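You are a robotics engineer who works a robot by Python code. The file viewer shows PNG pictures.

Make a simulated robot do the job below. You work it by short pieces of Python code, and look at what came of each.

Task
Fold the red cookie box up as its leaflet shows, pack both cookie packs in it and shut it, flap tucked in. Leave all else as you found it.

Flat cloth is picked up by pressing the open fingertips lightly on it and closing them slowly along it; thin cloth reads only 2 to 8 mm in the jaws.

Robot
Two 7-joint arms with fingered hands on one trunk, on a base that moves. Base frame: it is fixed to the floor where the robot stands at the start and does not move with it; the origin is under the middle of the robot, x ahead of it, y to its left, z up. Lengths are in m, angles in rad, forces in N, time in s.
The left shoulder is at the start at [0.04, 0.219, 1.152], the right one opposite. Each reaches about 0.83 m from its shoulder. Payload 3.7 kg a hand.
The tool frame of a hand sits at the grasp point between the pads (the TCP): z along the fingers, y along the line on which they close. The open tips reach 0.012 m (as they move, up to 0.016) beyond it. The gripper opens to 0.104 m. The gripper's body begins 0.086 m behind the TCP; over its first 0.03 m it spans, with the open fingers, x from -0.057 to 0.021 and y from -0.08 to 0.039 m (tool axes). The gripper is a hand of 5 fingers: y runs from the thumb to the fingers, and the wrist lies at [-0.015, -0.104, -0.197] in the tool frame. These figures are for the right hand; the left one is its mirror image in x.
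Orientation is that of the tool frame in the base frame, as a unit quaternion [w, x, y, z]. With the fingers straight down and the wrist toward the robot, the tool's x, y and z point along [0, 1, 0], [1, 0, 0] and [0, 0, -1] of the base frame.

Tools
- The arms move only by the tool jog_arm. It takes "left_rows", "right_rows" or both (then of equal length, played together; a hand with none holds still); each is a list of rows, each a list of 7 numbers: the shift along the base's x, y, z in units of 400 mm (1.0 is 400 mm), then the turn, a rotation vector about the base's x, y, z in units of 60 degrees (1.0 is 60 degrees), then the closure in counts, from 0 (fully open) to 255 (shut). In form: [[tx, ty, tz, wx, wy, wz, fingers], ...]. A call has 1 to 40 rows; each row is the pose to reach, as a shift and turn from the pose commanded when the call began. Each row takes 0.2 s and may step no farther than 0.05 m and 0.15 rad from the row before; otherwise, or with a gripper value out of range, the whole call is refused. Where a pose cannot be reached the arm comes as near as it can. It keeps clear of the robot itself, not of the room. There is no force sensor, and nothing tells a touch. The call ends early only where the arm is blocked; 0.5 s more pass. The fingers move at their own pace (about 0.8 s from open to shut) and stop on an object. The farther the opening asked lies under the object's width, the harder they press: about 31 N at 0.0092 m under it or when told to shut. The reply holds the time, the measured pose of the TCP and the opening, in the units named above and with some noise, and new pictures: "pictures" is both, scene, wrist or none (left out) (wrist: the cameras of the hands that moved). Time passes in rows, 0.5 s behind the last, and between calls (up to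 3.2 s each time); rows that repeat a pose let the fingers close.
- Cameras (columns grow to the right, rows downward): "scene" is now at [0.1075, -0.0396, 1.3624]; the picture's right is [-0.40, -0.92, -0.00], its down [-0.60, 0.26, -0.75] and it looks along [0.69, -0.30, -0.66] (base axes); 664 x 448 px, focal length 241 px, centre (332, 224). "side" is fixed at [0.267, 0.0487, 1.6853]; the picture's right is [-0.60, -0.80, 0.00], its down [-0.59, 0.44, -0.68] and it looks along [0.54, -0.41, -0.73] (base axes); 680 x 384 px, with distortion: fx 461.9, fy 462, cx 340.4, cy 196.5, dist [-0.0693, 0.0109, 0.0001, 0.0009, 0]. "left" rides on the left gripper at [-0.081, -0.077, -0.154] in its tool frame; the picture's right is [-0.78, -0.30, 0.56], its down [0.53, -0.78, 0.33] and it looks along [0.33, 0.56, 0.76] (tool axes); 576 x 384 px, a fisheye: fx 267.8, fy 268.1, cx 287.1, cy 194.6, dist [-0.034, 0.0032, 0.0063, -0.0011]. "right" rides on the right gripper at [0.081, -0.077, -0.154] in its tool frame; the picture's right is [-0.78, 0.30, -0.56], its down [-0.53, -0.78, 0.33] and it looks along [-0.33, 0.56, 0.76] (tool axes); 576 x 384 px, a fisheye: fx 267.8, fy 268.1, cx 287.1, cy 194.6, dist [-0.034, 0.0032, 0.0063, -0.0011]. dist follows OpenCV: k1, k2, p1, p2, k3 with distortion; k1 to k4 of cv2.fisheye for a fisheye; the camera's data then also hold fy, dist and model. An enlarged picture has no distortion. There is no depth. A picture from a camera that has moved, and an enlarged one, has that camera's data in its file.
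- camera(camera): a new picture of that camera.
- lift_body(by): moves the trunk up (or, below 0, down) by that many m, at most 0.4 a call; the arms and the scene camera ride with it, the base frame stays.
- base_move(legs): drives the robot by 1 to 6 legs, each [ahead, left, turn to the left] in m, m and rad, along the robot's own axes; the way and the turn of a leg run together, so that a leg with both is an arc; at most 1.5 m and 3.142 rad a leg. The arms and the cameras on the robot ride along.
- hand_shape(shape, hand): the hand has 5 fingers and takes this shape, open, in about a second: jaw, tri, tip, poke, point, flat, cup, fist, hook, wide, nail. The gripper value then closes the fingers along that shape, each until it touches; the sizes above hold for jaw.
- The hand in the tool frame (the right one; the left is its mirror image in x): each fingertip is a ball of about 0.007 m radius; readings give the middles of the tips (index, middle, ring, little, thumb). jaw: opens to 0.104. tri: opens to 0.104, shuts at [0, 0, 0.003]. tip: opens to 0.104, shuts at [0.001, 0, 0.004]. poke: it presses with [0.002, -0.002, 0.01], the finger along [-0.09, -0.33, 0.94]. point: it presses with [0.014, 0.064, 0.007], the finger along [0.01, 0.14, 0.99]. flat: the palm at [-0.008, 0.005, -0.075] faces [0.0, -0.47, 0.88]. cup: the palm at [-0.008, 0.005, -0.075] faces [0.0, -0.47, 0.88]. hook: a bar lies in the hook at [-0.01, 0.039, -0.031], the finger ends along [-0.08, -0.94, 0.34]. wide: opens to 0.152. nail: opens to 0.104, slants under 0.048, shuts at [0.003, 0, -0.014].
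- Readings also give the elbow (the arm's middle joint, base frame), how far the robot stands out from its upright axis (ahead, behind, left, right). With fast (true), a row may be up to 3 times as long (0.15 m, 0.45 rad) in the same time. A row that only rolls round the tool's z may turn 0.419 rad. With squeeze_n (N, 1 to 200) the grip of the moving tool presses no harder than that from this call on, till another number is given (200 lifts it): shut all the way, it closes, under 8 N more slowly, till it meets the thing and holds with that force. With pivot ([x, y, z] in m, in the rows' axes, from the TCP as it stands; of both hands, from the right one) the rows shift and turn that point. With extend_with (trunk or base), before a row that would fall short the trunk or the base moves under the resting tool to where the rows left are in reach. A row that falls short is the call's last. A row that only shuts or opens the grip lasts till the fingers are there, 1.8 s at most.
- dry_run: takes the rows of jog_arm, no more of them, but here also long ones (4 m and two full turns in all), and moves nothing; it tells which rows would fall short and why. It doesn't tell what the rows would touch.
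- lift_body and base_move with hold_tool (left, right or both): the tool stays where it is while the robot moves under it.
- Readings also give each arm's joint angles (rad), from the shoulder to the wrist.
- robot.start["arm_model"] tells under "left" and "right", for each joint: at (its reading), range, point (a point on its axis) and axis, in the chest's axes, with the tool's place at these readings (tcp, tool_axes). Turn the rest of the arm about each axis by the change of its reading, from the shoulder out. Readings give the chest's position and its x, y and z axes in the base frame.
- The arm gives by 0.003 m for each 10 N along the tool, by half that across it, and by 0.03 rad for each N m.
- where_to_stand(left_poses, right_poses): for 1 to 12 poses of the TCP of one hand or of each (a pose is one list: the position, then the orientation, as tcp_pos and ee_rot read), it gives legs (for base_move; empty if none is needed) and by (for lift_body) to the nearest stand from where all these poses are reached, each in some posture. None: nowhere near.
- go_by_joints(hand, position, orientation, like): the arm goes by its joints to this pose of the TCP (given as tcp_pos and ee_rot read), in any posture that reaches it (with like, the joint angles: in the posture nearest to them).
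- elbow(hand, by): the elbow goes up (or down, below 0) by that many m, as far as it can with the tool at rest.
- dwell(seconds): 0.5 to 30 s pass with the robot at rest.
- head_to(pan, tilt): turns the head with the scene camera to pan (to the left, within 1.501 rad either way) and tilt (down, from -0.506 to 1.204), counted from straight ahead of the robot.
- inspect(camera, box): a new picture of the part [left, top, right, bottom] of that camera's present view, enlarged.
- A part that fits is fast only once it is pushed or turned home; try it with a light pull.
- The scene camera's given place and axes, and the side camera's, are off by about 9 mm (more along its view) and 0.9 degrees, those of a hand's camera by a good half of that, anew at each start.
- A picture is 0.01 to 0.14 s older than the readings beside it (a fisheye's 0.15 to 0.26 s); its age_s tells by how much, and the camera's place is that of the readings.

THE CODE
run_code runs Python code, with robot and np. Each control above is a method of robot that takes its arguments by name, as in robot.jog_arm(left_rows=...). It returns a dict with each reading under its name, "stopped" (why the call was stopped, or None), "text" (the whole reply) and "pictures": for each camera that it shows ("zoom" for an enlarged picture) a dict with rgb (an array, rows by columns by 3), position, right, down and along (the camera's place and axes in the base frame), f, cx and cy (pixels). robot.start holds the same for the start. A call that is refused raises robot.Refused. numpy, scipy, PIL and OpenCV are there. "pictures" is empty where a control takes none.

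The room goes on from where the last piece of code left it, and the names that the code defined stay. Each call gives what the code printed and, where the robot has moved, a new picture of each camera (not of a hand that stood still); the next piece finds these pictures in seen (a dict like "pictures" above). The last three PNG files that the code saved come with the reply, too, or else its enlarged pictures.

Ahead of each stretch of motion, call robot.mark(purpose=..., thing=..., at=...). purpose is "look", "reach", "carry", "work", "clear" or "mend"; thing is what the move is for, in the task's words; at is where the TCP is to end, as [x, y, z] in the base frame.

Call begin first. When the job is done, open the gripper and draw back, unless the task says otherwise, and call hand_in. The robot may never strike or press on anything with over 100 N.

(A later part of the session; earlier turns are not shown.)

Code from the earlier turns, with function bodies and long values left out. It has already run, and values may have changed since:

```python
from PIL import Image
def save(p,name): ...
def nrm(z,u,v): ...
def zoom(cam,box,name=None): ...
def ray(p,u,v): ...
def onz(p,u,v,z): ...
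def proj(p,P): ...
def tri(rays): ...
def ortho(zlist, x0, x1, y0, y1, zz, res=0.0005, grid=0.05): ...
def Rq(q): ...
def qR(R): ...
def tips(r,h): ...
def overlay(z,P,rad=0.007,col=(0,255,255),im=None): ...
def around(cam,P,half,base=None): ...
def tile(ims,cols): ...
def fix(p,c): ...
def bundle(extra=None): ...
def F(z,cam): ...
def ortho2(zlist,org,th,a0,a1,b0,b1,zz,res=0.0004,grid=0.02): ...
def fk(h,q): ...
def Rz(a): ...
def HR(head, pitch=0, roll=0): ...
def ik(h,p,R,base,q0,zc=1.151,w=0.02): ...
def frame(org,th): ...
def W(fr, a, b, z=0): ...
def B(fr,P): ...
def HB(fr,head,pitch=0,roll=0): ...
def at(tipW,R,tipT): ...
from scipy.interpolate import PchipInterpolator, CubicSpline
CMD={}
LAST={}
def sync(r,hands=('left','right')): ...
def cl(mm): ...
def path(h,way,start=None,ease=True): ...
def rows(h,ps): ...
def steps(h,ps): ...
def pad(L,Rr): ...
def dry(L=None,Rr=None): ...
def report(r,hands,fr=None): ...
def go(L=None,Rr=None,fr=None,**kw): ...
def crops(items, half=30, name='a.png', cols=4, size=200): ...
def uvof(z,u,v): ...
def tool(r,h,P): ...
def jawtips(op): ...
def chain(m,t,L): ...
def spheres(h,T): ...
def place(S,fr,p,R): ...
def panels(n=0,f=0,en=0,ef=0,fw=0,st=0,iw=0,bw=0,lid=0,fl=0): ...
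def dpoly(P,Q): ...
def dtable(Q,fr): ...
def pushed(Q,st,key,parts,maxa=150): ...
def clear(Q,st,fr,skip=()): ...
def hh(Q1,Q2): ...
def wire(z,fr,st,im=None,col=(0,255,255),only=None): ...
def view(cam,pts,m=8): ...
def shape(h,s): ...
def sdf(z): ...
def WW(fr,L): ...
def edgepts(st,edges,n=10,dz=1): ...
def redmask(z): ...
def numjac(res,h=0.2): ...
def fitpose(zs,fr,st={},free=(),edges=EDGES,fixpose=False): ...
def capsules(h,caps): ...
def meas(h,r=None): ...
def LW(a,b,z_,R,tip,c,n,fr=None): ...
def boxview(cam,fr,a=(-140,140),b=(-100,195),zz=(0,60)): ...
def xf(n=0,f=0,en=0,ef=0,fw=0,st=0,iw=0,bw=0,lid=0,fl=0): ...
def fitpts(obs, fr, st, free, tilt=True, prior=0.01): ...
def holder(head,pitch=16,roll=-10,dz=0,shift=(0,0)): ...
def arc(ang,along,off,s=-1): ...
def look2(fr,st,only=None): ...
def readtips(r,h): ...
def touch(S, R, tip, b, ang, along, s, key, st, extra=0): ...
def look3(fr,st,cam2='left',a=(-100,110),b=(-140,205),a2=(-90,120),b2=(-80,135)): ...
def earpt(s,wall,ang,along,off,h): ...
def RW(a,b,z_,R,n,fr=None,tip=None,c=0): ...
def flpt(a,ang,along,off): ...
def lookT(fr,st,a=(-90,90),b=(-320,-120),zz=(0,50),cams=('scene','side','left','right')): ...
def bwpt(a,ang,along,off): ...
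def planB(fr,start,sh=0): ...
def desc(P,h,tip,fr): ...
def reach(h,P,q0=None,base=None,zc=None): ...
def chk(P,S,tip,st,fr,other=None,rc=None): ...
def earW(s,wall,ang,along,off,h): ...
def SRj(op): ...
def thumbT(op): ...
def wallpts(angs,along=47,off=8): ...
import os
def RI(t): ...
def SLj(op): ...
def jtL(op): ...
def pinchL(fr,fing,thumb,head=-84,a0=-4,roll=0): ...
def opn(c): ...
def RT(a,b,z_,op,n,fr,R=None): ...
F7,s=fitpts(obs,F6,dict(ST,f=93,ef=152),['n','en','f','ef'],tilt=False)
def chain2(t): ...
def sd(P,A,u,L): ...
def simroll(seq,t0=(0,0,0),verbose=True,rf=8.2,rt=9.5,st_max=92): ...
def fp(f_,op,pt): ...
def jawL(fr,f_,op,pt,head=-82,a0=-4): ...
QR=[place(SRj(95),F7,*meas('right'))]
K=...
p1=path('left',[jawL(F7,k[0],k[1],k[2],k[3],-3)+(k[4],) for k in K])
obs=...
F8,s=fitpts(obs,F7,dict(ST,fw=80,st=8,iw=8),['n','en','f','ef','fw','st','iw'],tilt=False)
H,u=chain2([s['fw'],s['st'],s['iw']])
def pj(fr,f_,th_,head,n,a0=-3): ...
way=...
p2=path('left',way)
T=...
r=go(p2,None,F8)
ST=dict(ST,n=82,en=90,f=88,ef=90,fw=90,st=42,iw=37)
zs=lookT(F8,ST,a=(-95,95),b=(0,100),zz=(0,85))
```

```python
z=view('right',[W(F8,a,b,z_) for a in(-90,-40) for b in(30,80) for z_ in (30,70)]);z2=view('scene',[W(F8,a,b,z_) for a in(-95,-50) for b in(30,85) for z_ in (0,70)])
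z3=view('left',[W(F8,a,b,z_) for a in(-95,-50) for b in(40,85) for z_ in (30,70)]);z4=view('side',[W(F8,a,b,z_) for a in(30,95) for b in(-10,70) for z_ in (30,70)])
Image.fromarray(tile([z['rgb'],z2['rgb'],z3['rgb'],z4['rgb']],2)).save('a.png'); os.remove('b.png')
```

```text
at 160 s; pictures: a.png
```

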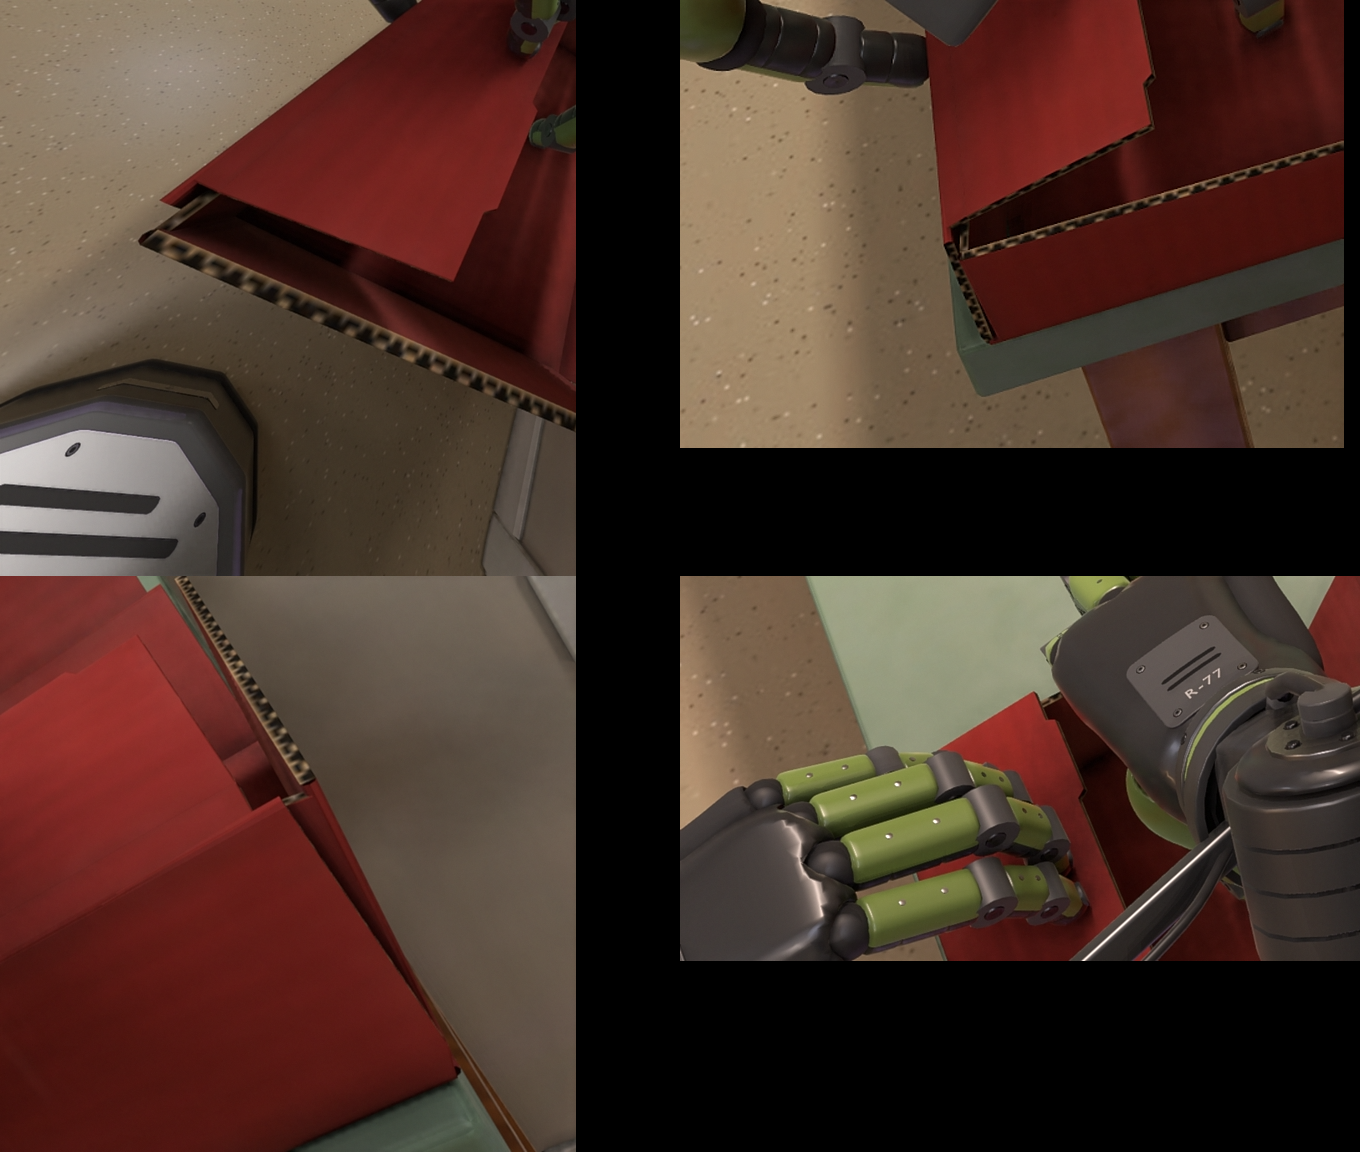

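```python
FG=np.array([(33,76),(32,69),(33,56),(37.4,45),(45,36.6),(51,31),(58.3,28)],float); TG=np.array([(84,36.5),(84,36),(84,36),(84,36),(84,35),(83.8,32),(83.5,29)],float)
OPS=(np.linalg.norm(FG-TG,axis=1)-15.5)/103.5*104; print(np.round(OPS,1))
fI=PchipInterpolator(OPS[::-1],np.c_[FG,TG][::-1])
def rollrow(fr,op,head):
    v=fI(op); return pj(fr,v[:2],v[2:],head,1)[:3]
ops=np.linspace(OPS[0],OPS[4],8)[1:]
p3=[rollrow(F8,op,hd) for op,hd in zip(ops,np.linspace(-88,-90.5,8)[1:])]
QR=[place(SRj(97),F8,*meas('right'))]
for x in p3:
    T=B(F8,x[0]+jtL(opn(x[2]))@x[1].T/1000); Q=place(SLj(opn(x[2])),F8,x[0],x[1]); print(np.round(T[1]),np.round(T[4]),round(opn(x[2]),1),hh(Q,QR[0]))
print(steps('left',p3))
robot.mark(purpose='work',thing='inner wall of the red cookie box',at=p3[-1][0].tolist())
r=go(p3,None,F8)
print(r['left_fingertips']); print(np.round(B(F8,tips(r,'right')),1))
ST=dict(ST,n=87,st=75,iw=74)
zs=lookT(F8,ST,a=(-95,95),b=(20,90),zz=(0,65))
```

```text
[49.2 46.3 39.5 32.1 23.6 17.4  9.8]
[ 8. 32. 67.] [-4. 84. 37.] 45.5 (26, 2, 5)
[ 8. 33. 60.] [-4. 84. 37.] 41.7 (22, 2, 5)
[ 8. 34. 54.] [-4. 84. 37.] 38.4 (20, 2, 5)
[ 8. 36. 48.] [-3. 84. 37.] 34.6 (20, 3, 5)
[ 8. 38. 44.] [-3. 84. 37.] 31.0 (20, 3, 5)
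[ 8. 41. 40.] [-3. 84. 36.] 27.3 (22, 3, 5)
[ 8. 45. 37.] [-3. 84. 36.] 23.6 (23, 3, 5)
(np.float64(0.004420392971155874), 0.11368904162824754)
["left joints allow a turn about the tool's z of: [2.094, -3.665]"]
left tcp [0.6822 0.1119 0.9027] err mm [ 0.1 -1.1  3.7] rot err deg [-0.   0.   0.1] w 0.0347 q [ 1.16  0.37 -1.1   1.4   1.64 -1.27 -0.8 ] elb [0.51 0.44 1.04]
  tips(box mm) [[-9.5, 40.4, 41.9], [8.2, 36.7, 42.4], [23.8, 42.4, 44.8], [40.0, 40.6, 56.6], [-2.3, 84.0, 39.7]]
[[-0.0067, 0.0225, 0.0028], [0.011, 0.026, 0.0026], [0.0266, 0.0204, -0.0003], [0.0428, 0.0229, -0.0119], [0.0002, -0.0212, 0.0019]]
[[106.7   1.2  40.8]
 [110.4 -15.8  39.2]
 [111.4 -31.4  43.6]
 [107.  -48.9  59.3]
 [  0.4 -21.9  10.6]]
at 163 s; pictures: scene, left, side, a.png, b.png
```

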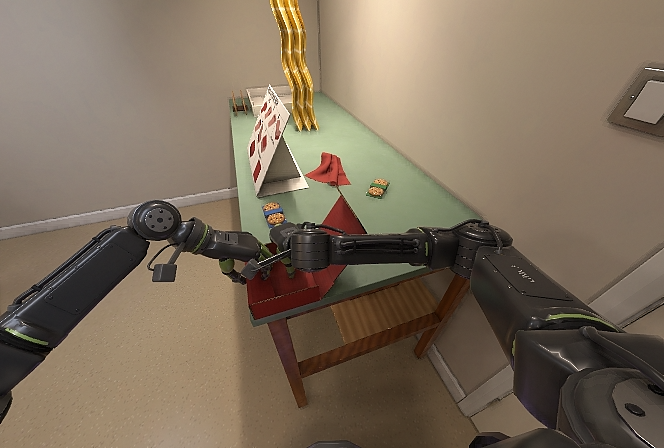

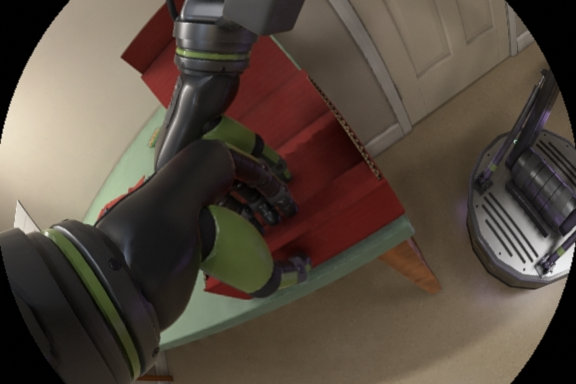

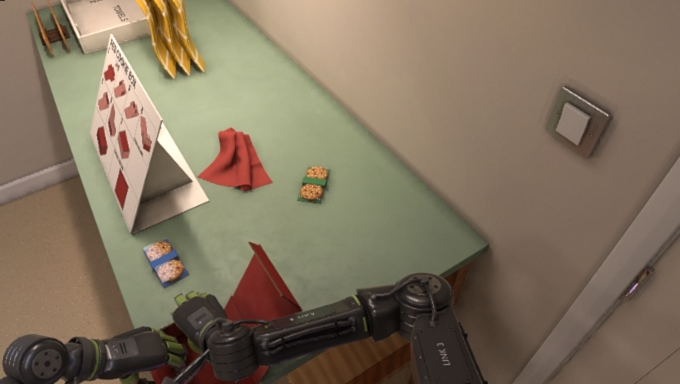

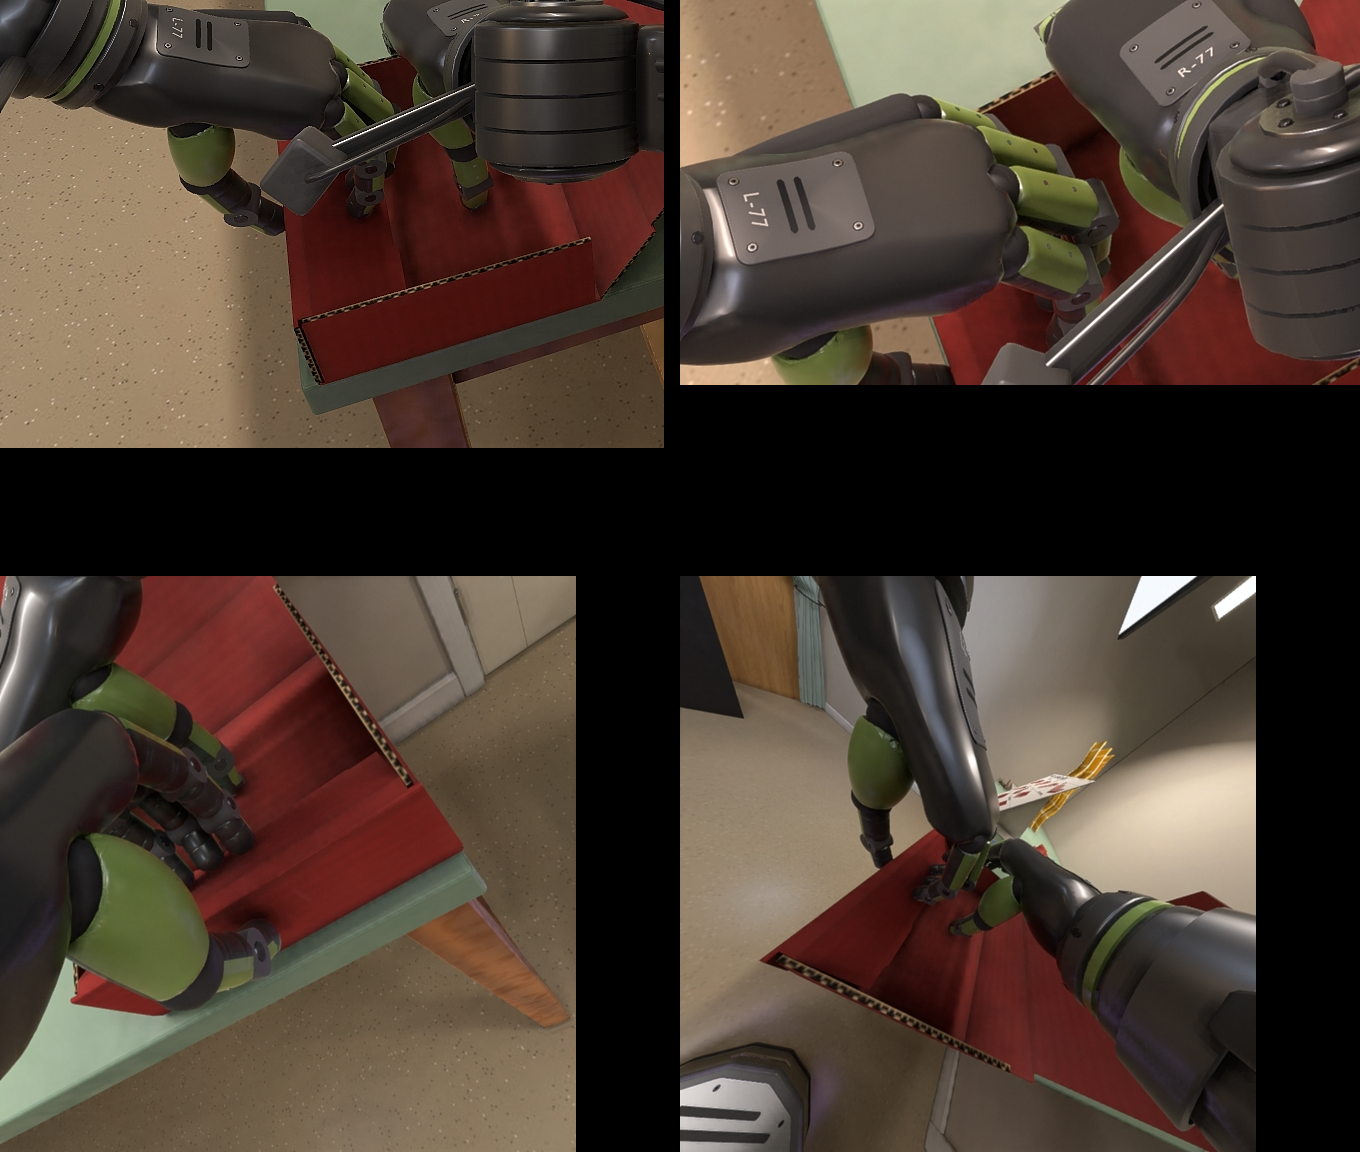

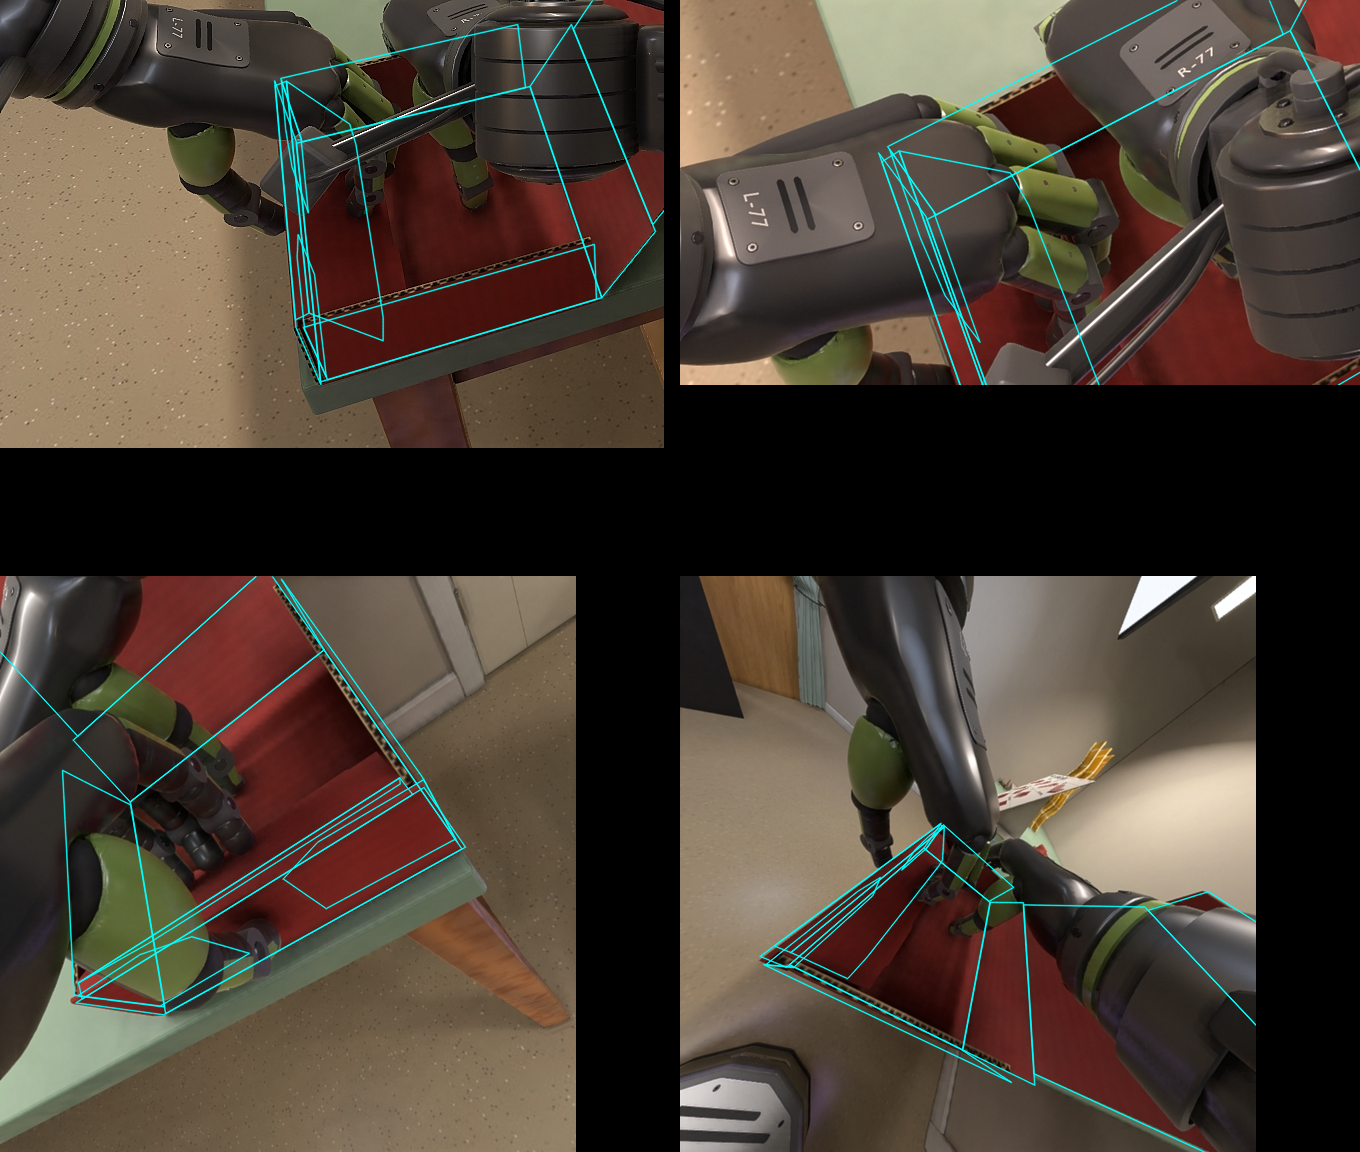

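```python
z=view('right',[W(F8,a,b,z_) for a in(-85,-20) for b in(20,78) for z_ in (10,62)]);z2=view('scene',[W(F8,a,b,z_) for a in(-90,-40) for b in(25,80) for z_ in (20,62)])
z3=view('left',[W(F8,a,b,z_) for a in(-88,-45) for b in(35,80) for z_ in (35,62)]);z4=view('left',[W(F8,a,b,z_) for a in(50,88) for b in(55,80) for z_ in (35,62)])
Image.fromarray(tile([z['rgb'],z2['rgb'],z3['rgb'],z4['rgb']],2)).save('a.png')
s=dict(ST,n=91,st=85,iw=50)
Image.fromarray(tile([wire(x,F8,s) for x in (z,z2,z3,z4)],2)).save('b.png')
```

```text
at 165 s; pictures: a.png, b.png
```

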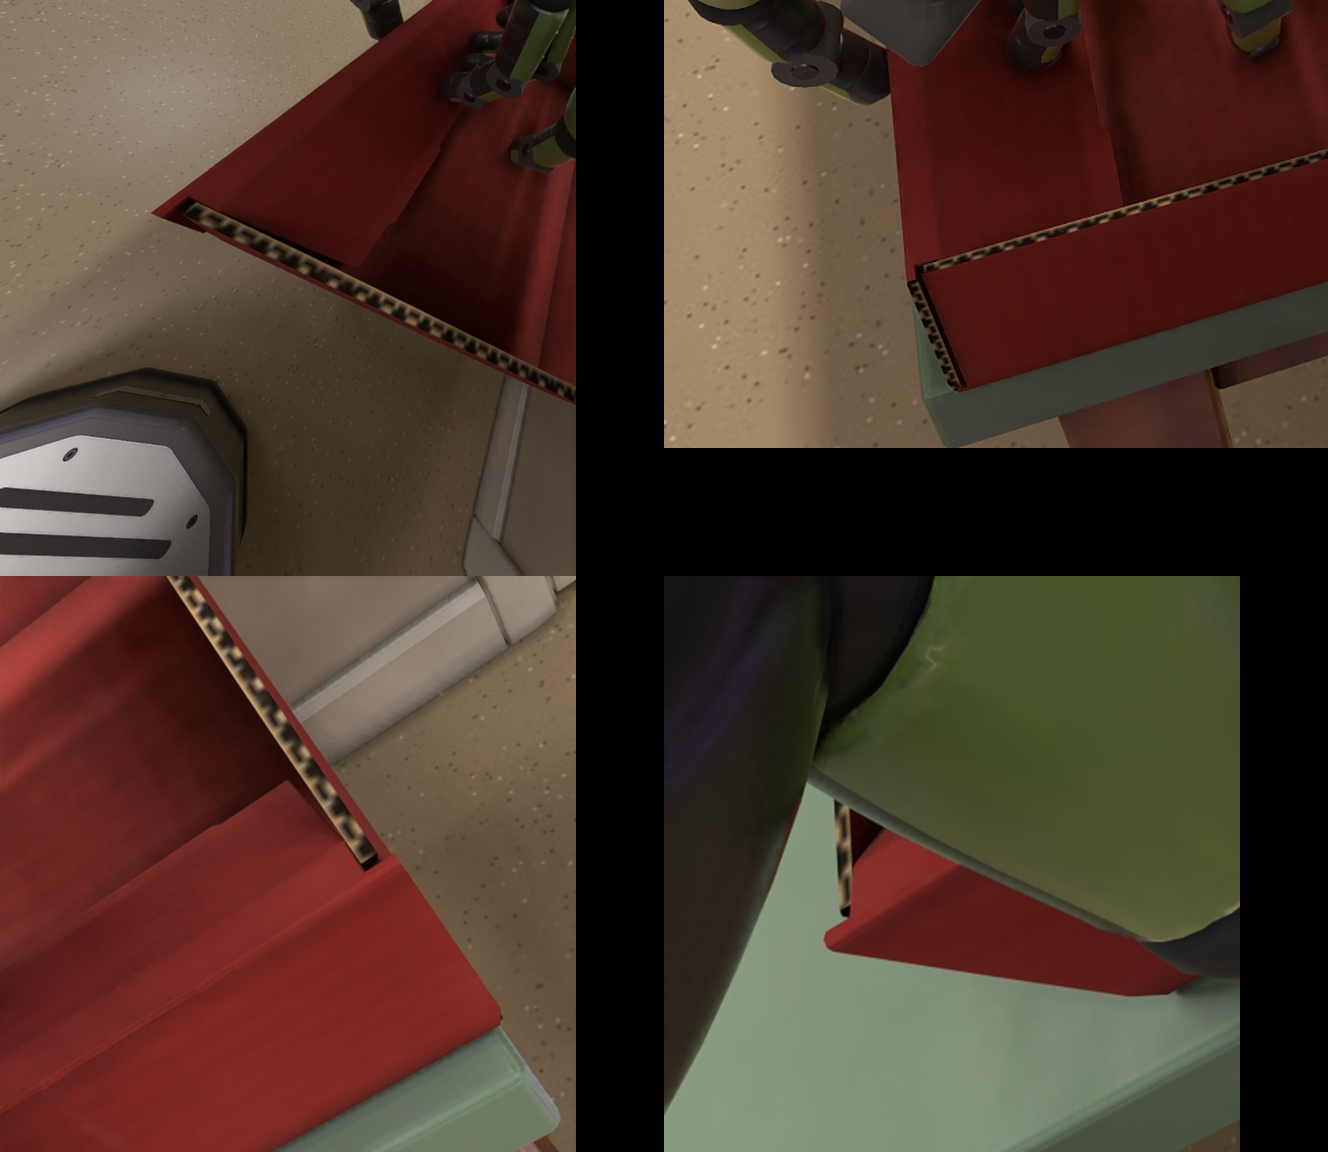

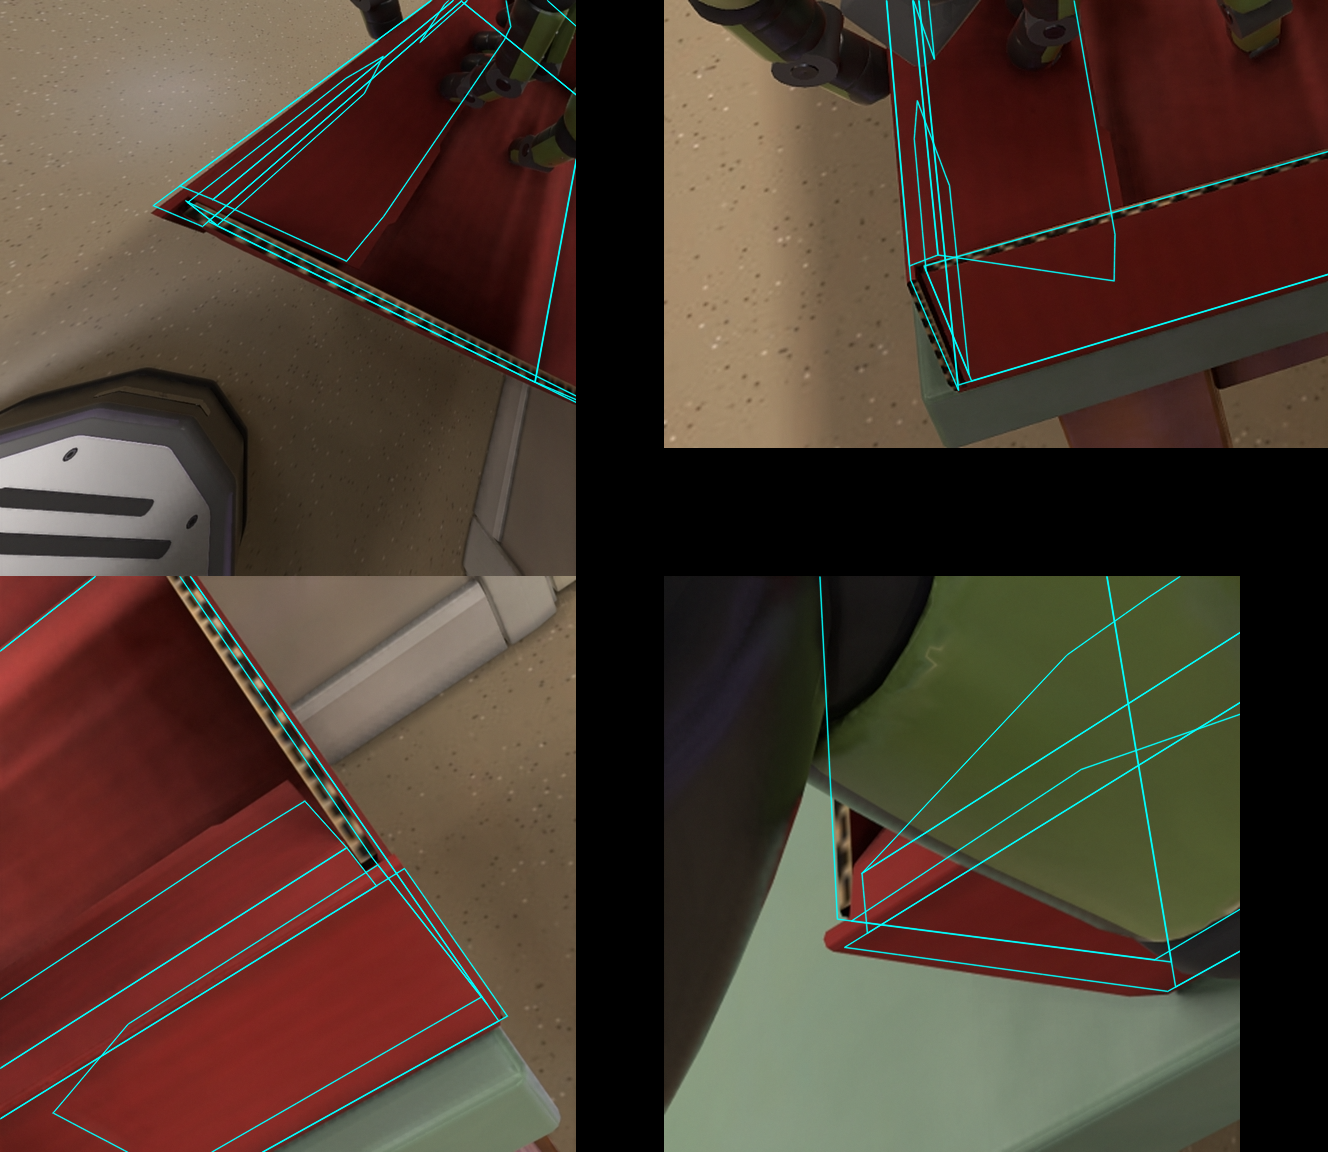

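```python
RV=HB(F8,-90.5,0,0)
def tcpL(fr,a,b,z_,R,op): return (W(fr,a,b,z_),R,cl(op))
print(np.round(B(F8,CMD['left'][0]),1),np.round(B(F8,meas('left')[0]),1))
p4=[tcpL(F8,-3,b_,z_,RV,op) for b_,z_,op in [(65.5,36.5,18),(67,34,12.5),(68.5,32,7),(70,30.5,1.5),(70.5,29.5,0),(70.5,29.5,0),(70.5,29.5,0)]]
p4[3]=tcpL(F8,-3,70,30.5,RV,0)
robot.mark(purpose='work',thing='inner wall of the red cookie box',at=p4[-1][0].tolist())
r=go(p4,None,F8)
print(r['left_fingertips']); print(np.round(B(F8,tips(r,'right')),1))
def four(fr):
    z=view('right',[W(fr,a,b,z_) for a in(-85,0) for b in(30,78) for z_ in (0,62)]);z2=view('scene',[W(fr,a,b,z_) for a in(-90,0) for b in(25,90) for z_ in (0,62)])
    z3=view('left',[W(fr,a,b,z_) for a in(-88,-20) for b in(45,85) for z_ in (0,62)]);z4=view('right',[W(fr,a,b,z_) for a in(-65,65) for b in(50,70) for z_ in (0,25)])
    return z,z2,z3,z4
Z=four(F8); ST=dict(ST,n=90,f=90,st=90,iw=90)
Image.fromarray(tile([x['rgb'] for x in Z],2)).save('a.png'); Image.fromarray(tile([wire(x,F8,ST) for x in Z],2)).save('b.png')
```

```text
[-2.8 64.1 39.4] [-2.6 63.  43.1]
["left joints allow a turn about the tool's z of: [1.396, -2.443]"]
left tcp [0.6822 0.1199 0.8932] err mm [-0.3  0.4  4.1] rot err deg [-0.5 -0.1 -0. ] w 0.0293 q [ 1.17  0.36 -1.13  1.39  1.6  -1.29 -0.79] elb [0.51 0.44 1.04]
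  tips(box mm) [[-9.4, 49.1, 29.9], [7.1, 49.0, 31.3], [23.1, 50.3, 34.1], [39.6, 50.7, 45.6], [-3.0, 89.2, 30.8]]
[[-0.0059, 0.0218, 0.0038], [0.0106, 0.0218, 0.0025], [0.0266, 0.0204, -0.0003], [0.0431, 0.0199, -0.0117], [0.0001, -0.0183, 0.0026]]
[[106.4   1.7  40.8]
 [110.  -15.3  39.2]
 [111.  -30.9  43.5]
 [106.5 -48.4  59.2]
 [  0.8 -22.6  10.3]]
at 168 s; pictures: scene, left, side, a.png, b.png
```

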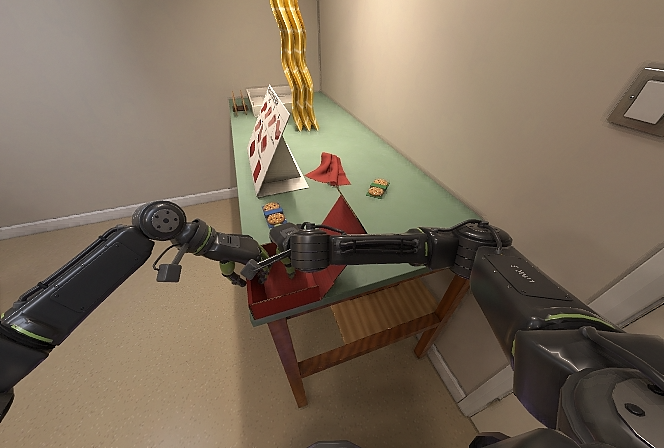

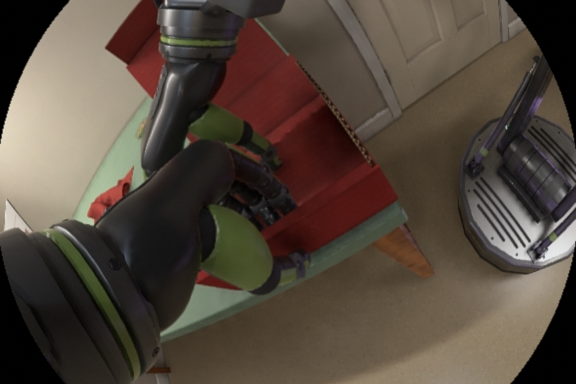

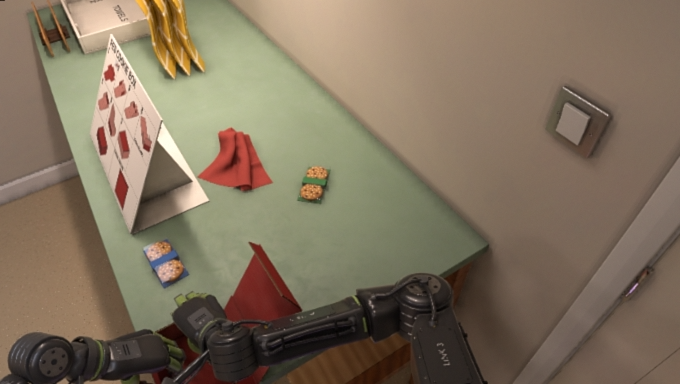

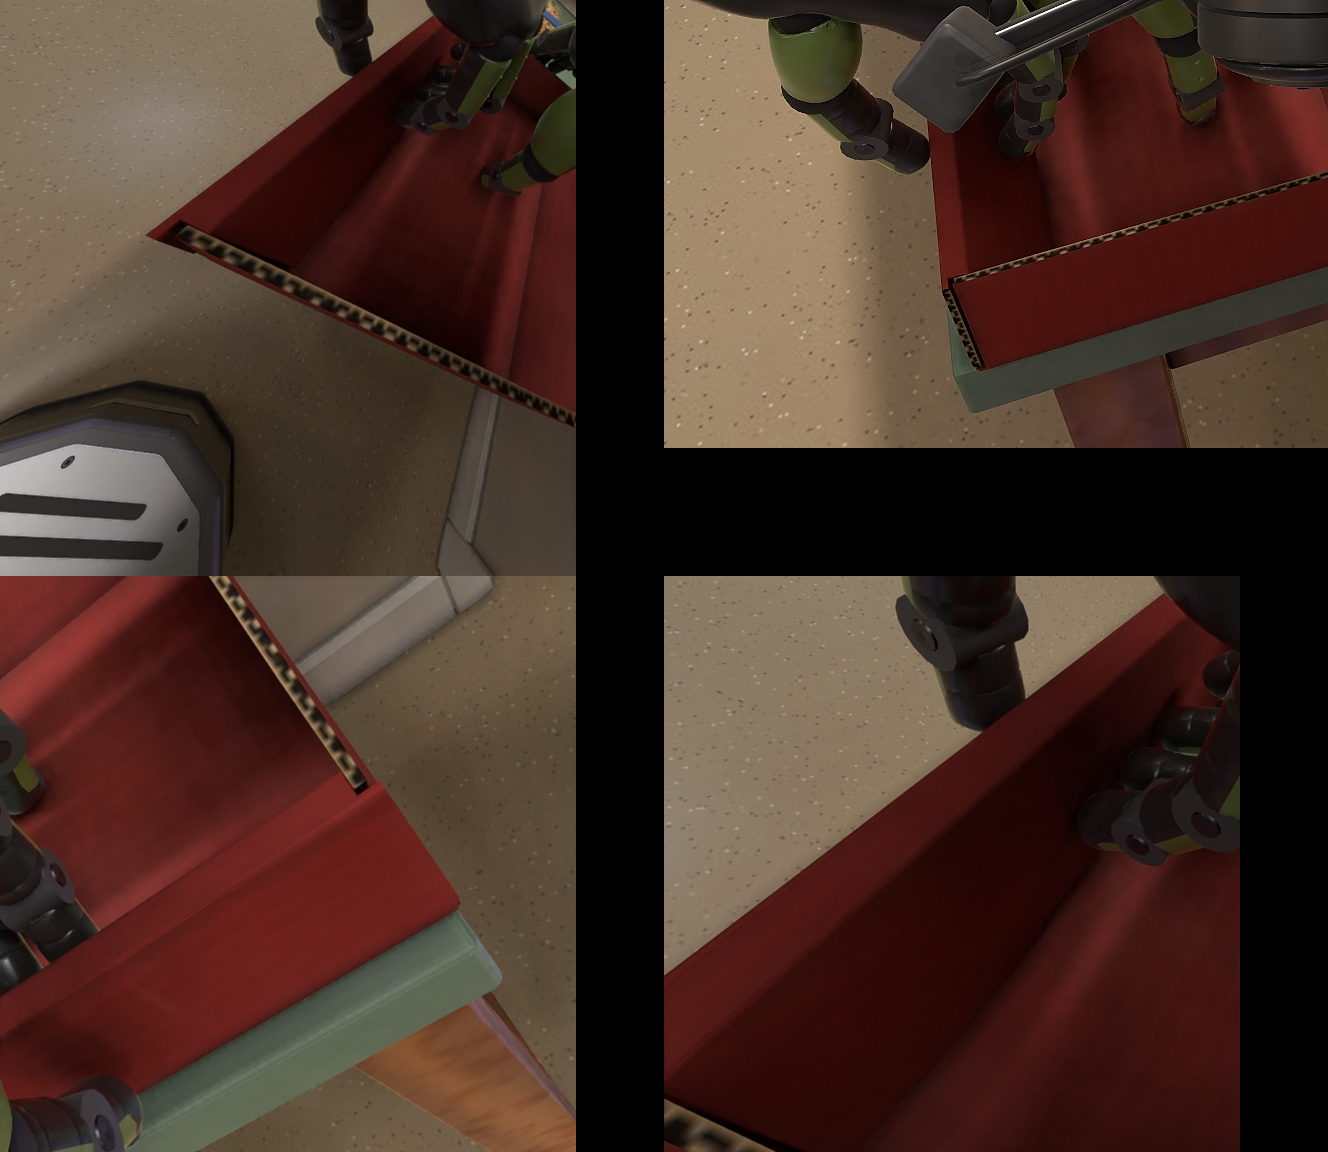

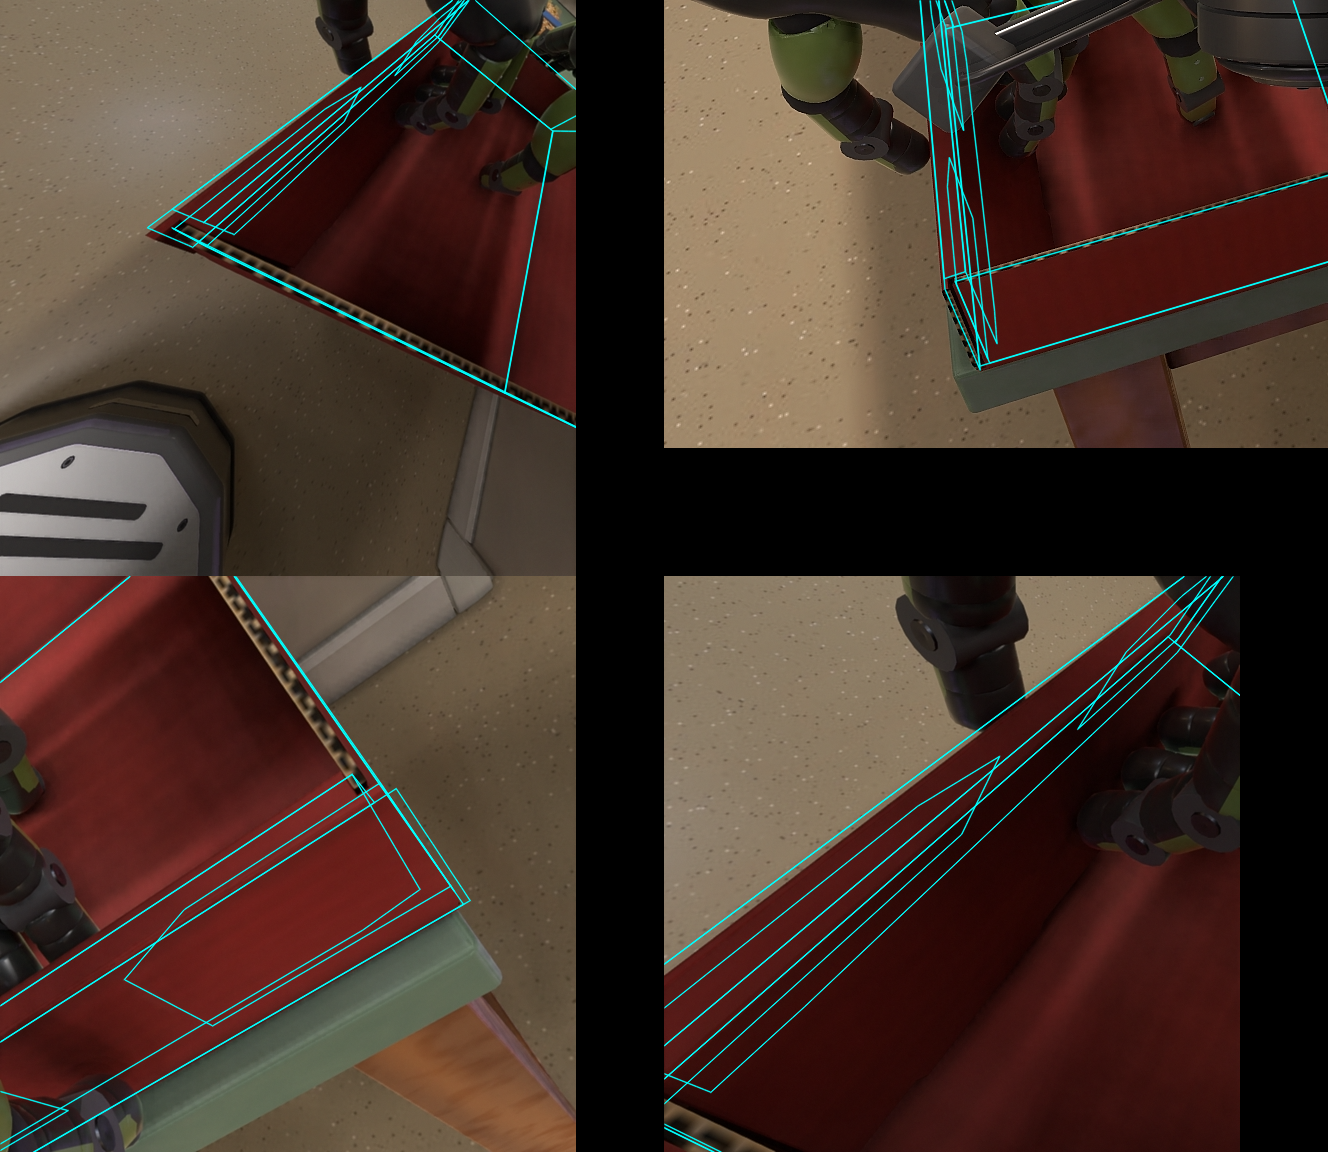

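```python
r=robot.camera(camera='right')
print(r['text'][:1500])
print([k for k in r.keys()])
```

```text
taken
['stopped', 'text', 'taken', 'pictures']
at 170 s; pictures: none, as the robot has not moved
```

```python
import re,json
def bent(h):
    r=robot.dry_run(**{h+'_rows':rows(h,[CMD[h]])}); t=r['text']; T=np.array(json.loads(t[t.index('[['):t.index(']]')+2])); p,R,c=CMD[h]
    return np.round((T-p)@R*1000,1)
print(bent('left'))
Z=four(F8); Image.fromarray(tile([x['rgb'] for x in Z],2)).save('a.png'); os.remove('b.png')
```

```text
[[ -6.4  22.2   3.1]
 [ 10.6  21.5   2.1]
 [ 26.6  21.   -0.9]
 [ 42.6  19.5 -12.9]
 [ -0.3 -18.6   1.1]]
at 173 s; pictures: scene, side, a.png
```

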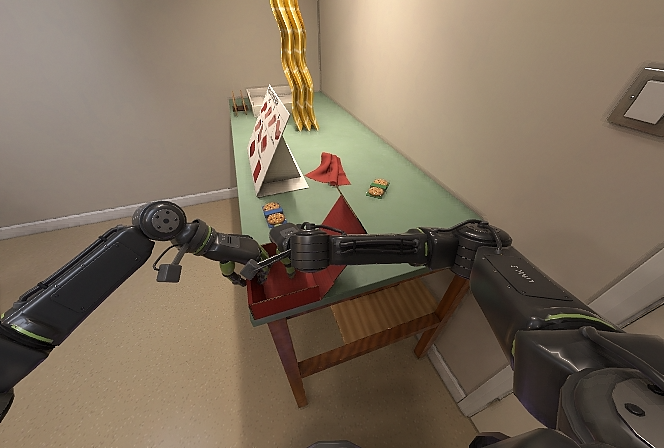

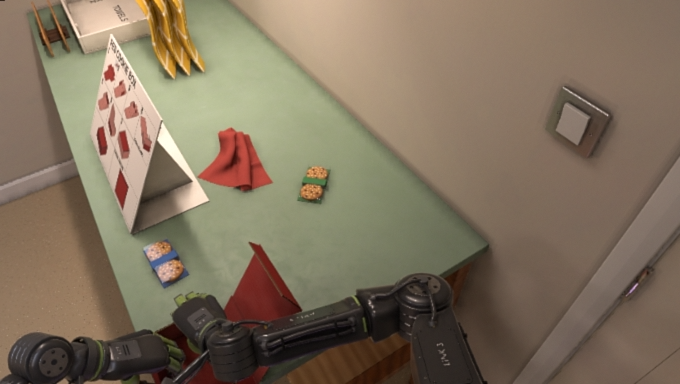

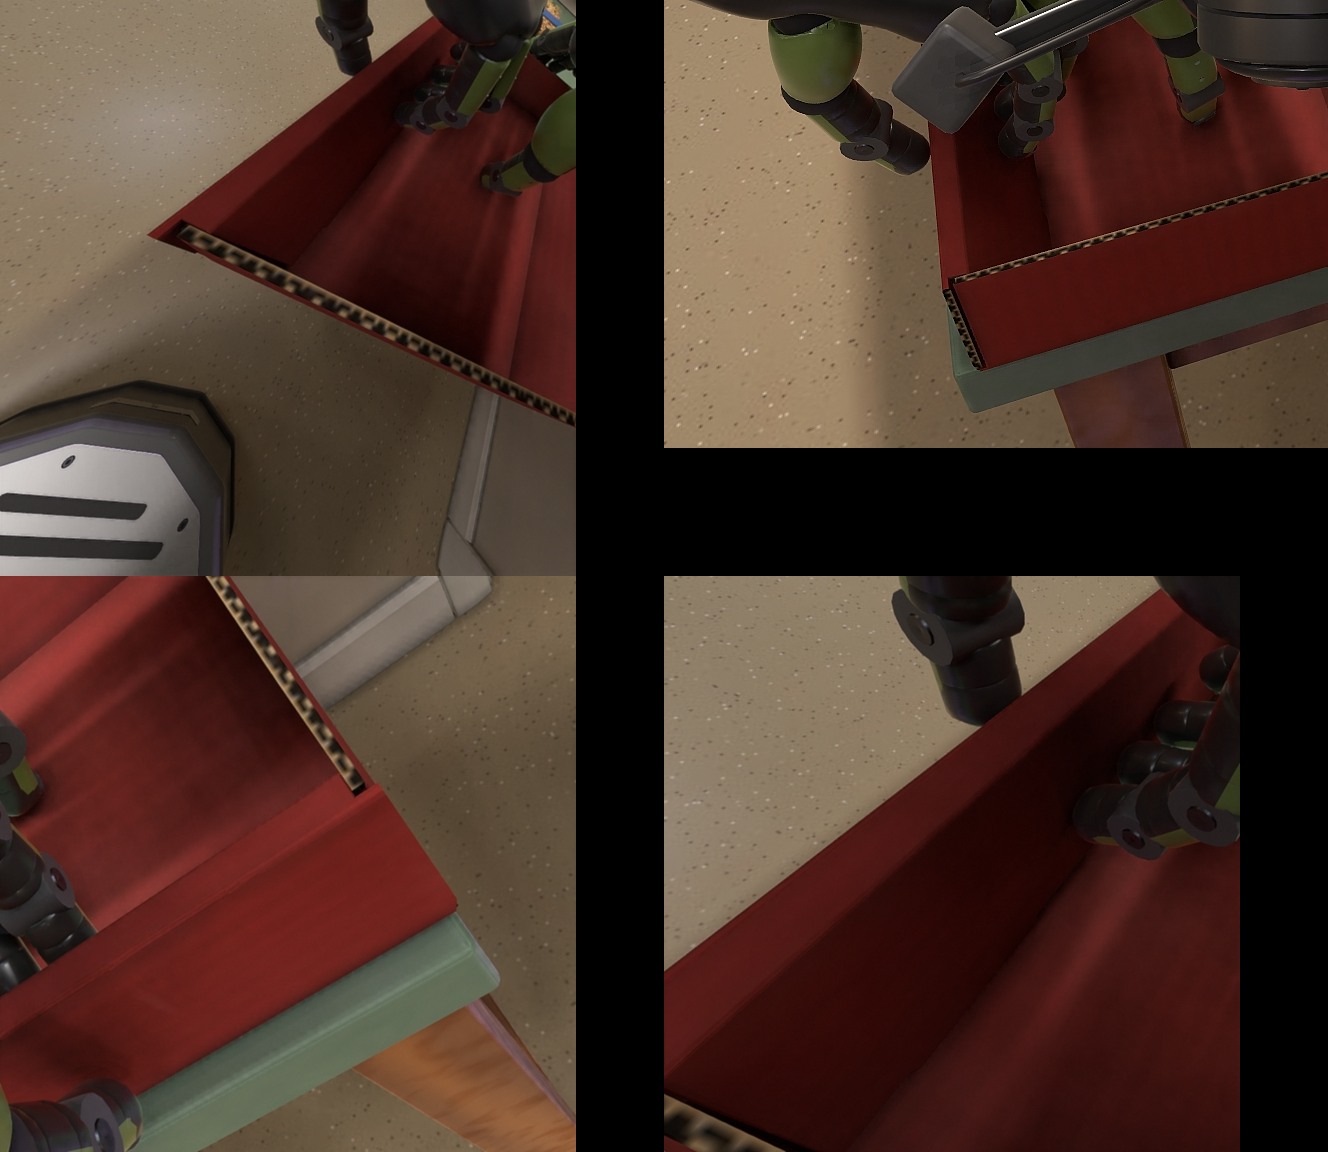

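```python
p5=[tcpL(F8,-3,b_,z_,RV,op) for b_,z_,op in [(67.5,29.5,32),(66.5,29,32),(66.5,29,0),(68,28.5,0),(69.5,28,0),(70,28,0),(70,28,0)]]
robot.mark(purpose='mend',thing='inner wall of the red cookie box',at=p5[-1][0].tolist())
r=go(p5,None,F8,squeeze_n=200)
print(r['left_fingertips']); print(np.round(B(F8,tips(r,'right')),1))
Z=four(F8); Image.fromarray(tile([x['rgb'] for x in Z],2)).save('a.png')
```

```text
["left joints allow a turn about the tool's z of: [1.396, -2.269]"]
left tcp [0.6834 0.1194 0.889 ] err mm [1.  0.4 1.4] rot err deg [-0.2  0.1 -0. ] w 0.0213 q [ 1.16  0.36 -1.13  1.39  1.59 -1.29 -0.79] elb [0.51 0.44 1.04]
  tips(box mm) [[-7.8, 52.3, 26.8], [8.9, 50.5, 26.2], [25.6, 51.4, 29.1], [39.5, 49.7, 41.7], [-2.7, 80.3, 27.8]]
[[-0.0055, 0.0183, 0.0027], [0.0112, 0.0199, 0.0033], [0.0279, 0.0189, 0.0003], [0.0418, 0.0205, -0.0123], [-0.0007, -0.0098, 0.0016]]
[[106.9   3.2  40.4]
 [110.5 -13.8  38.8]
 [111.6 -29.4  43.3]
 [107.2 -46.8  59. ]
 [  1.  -22.3  12. ]]
at 176 s; pictures: scene, left, side, a.png
```

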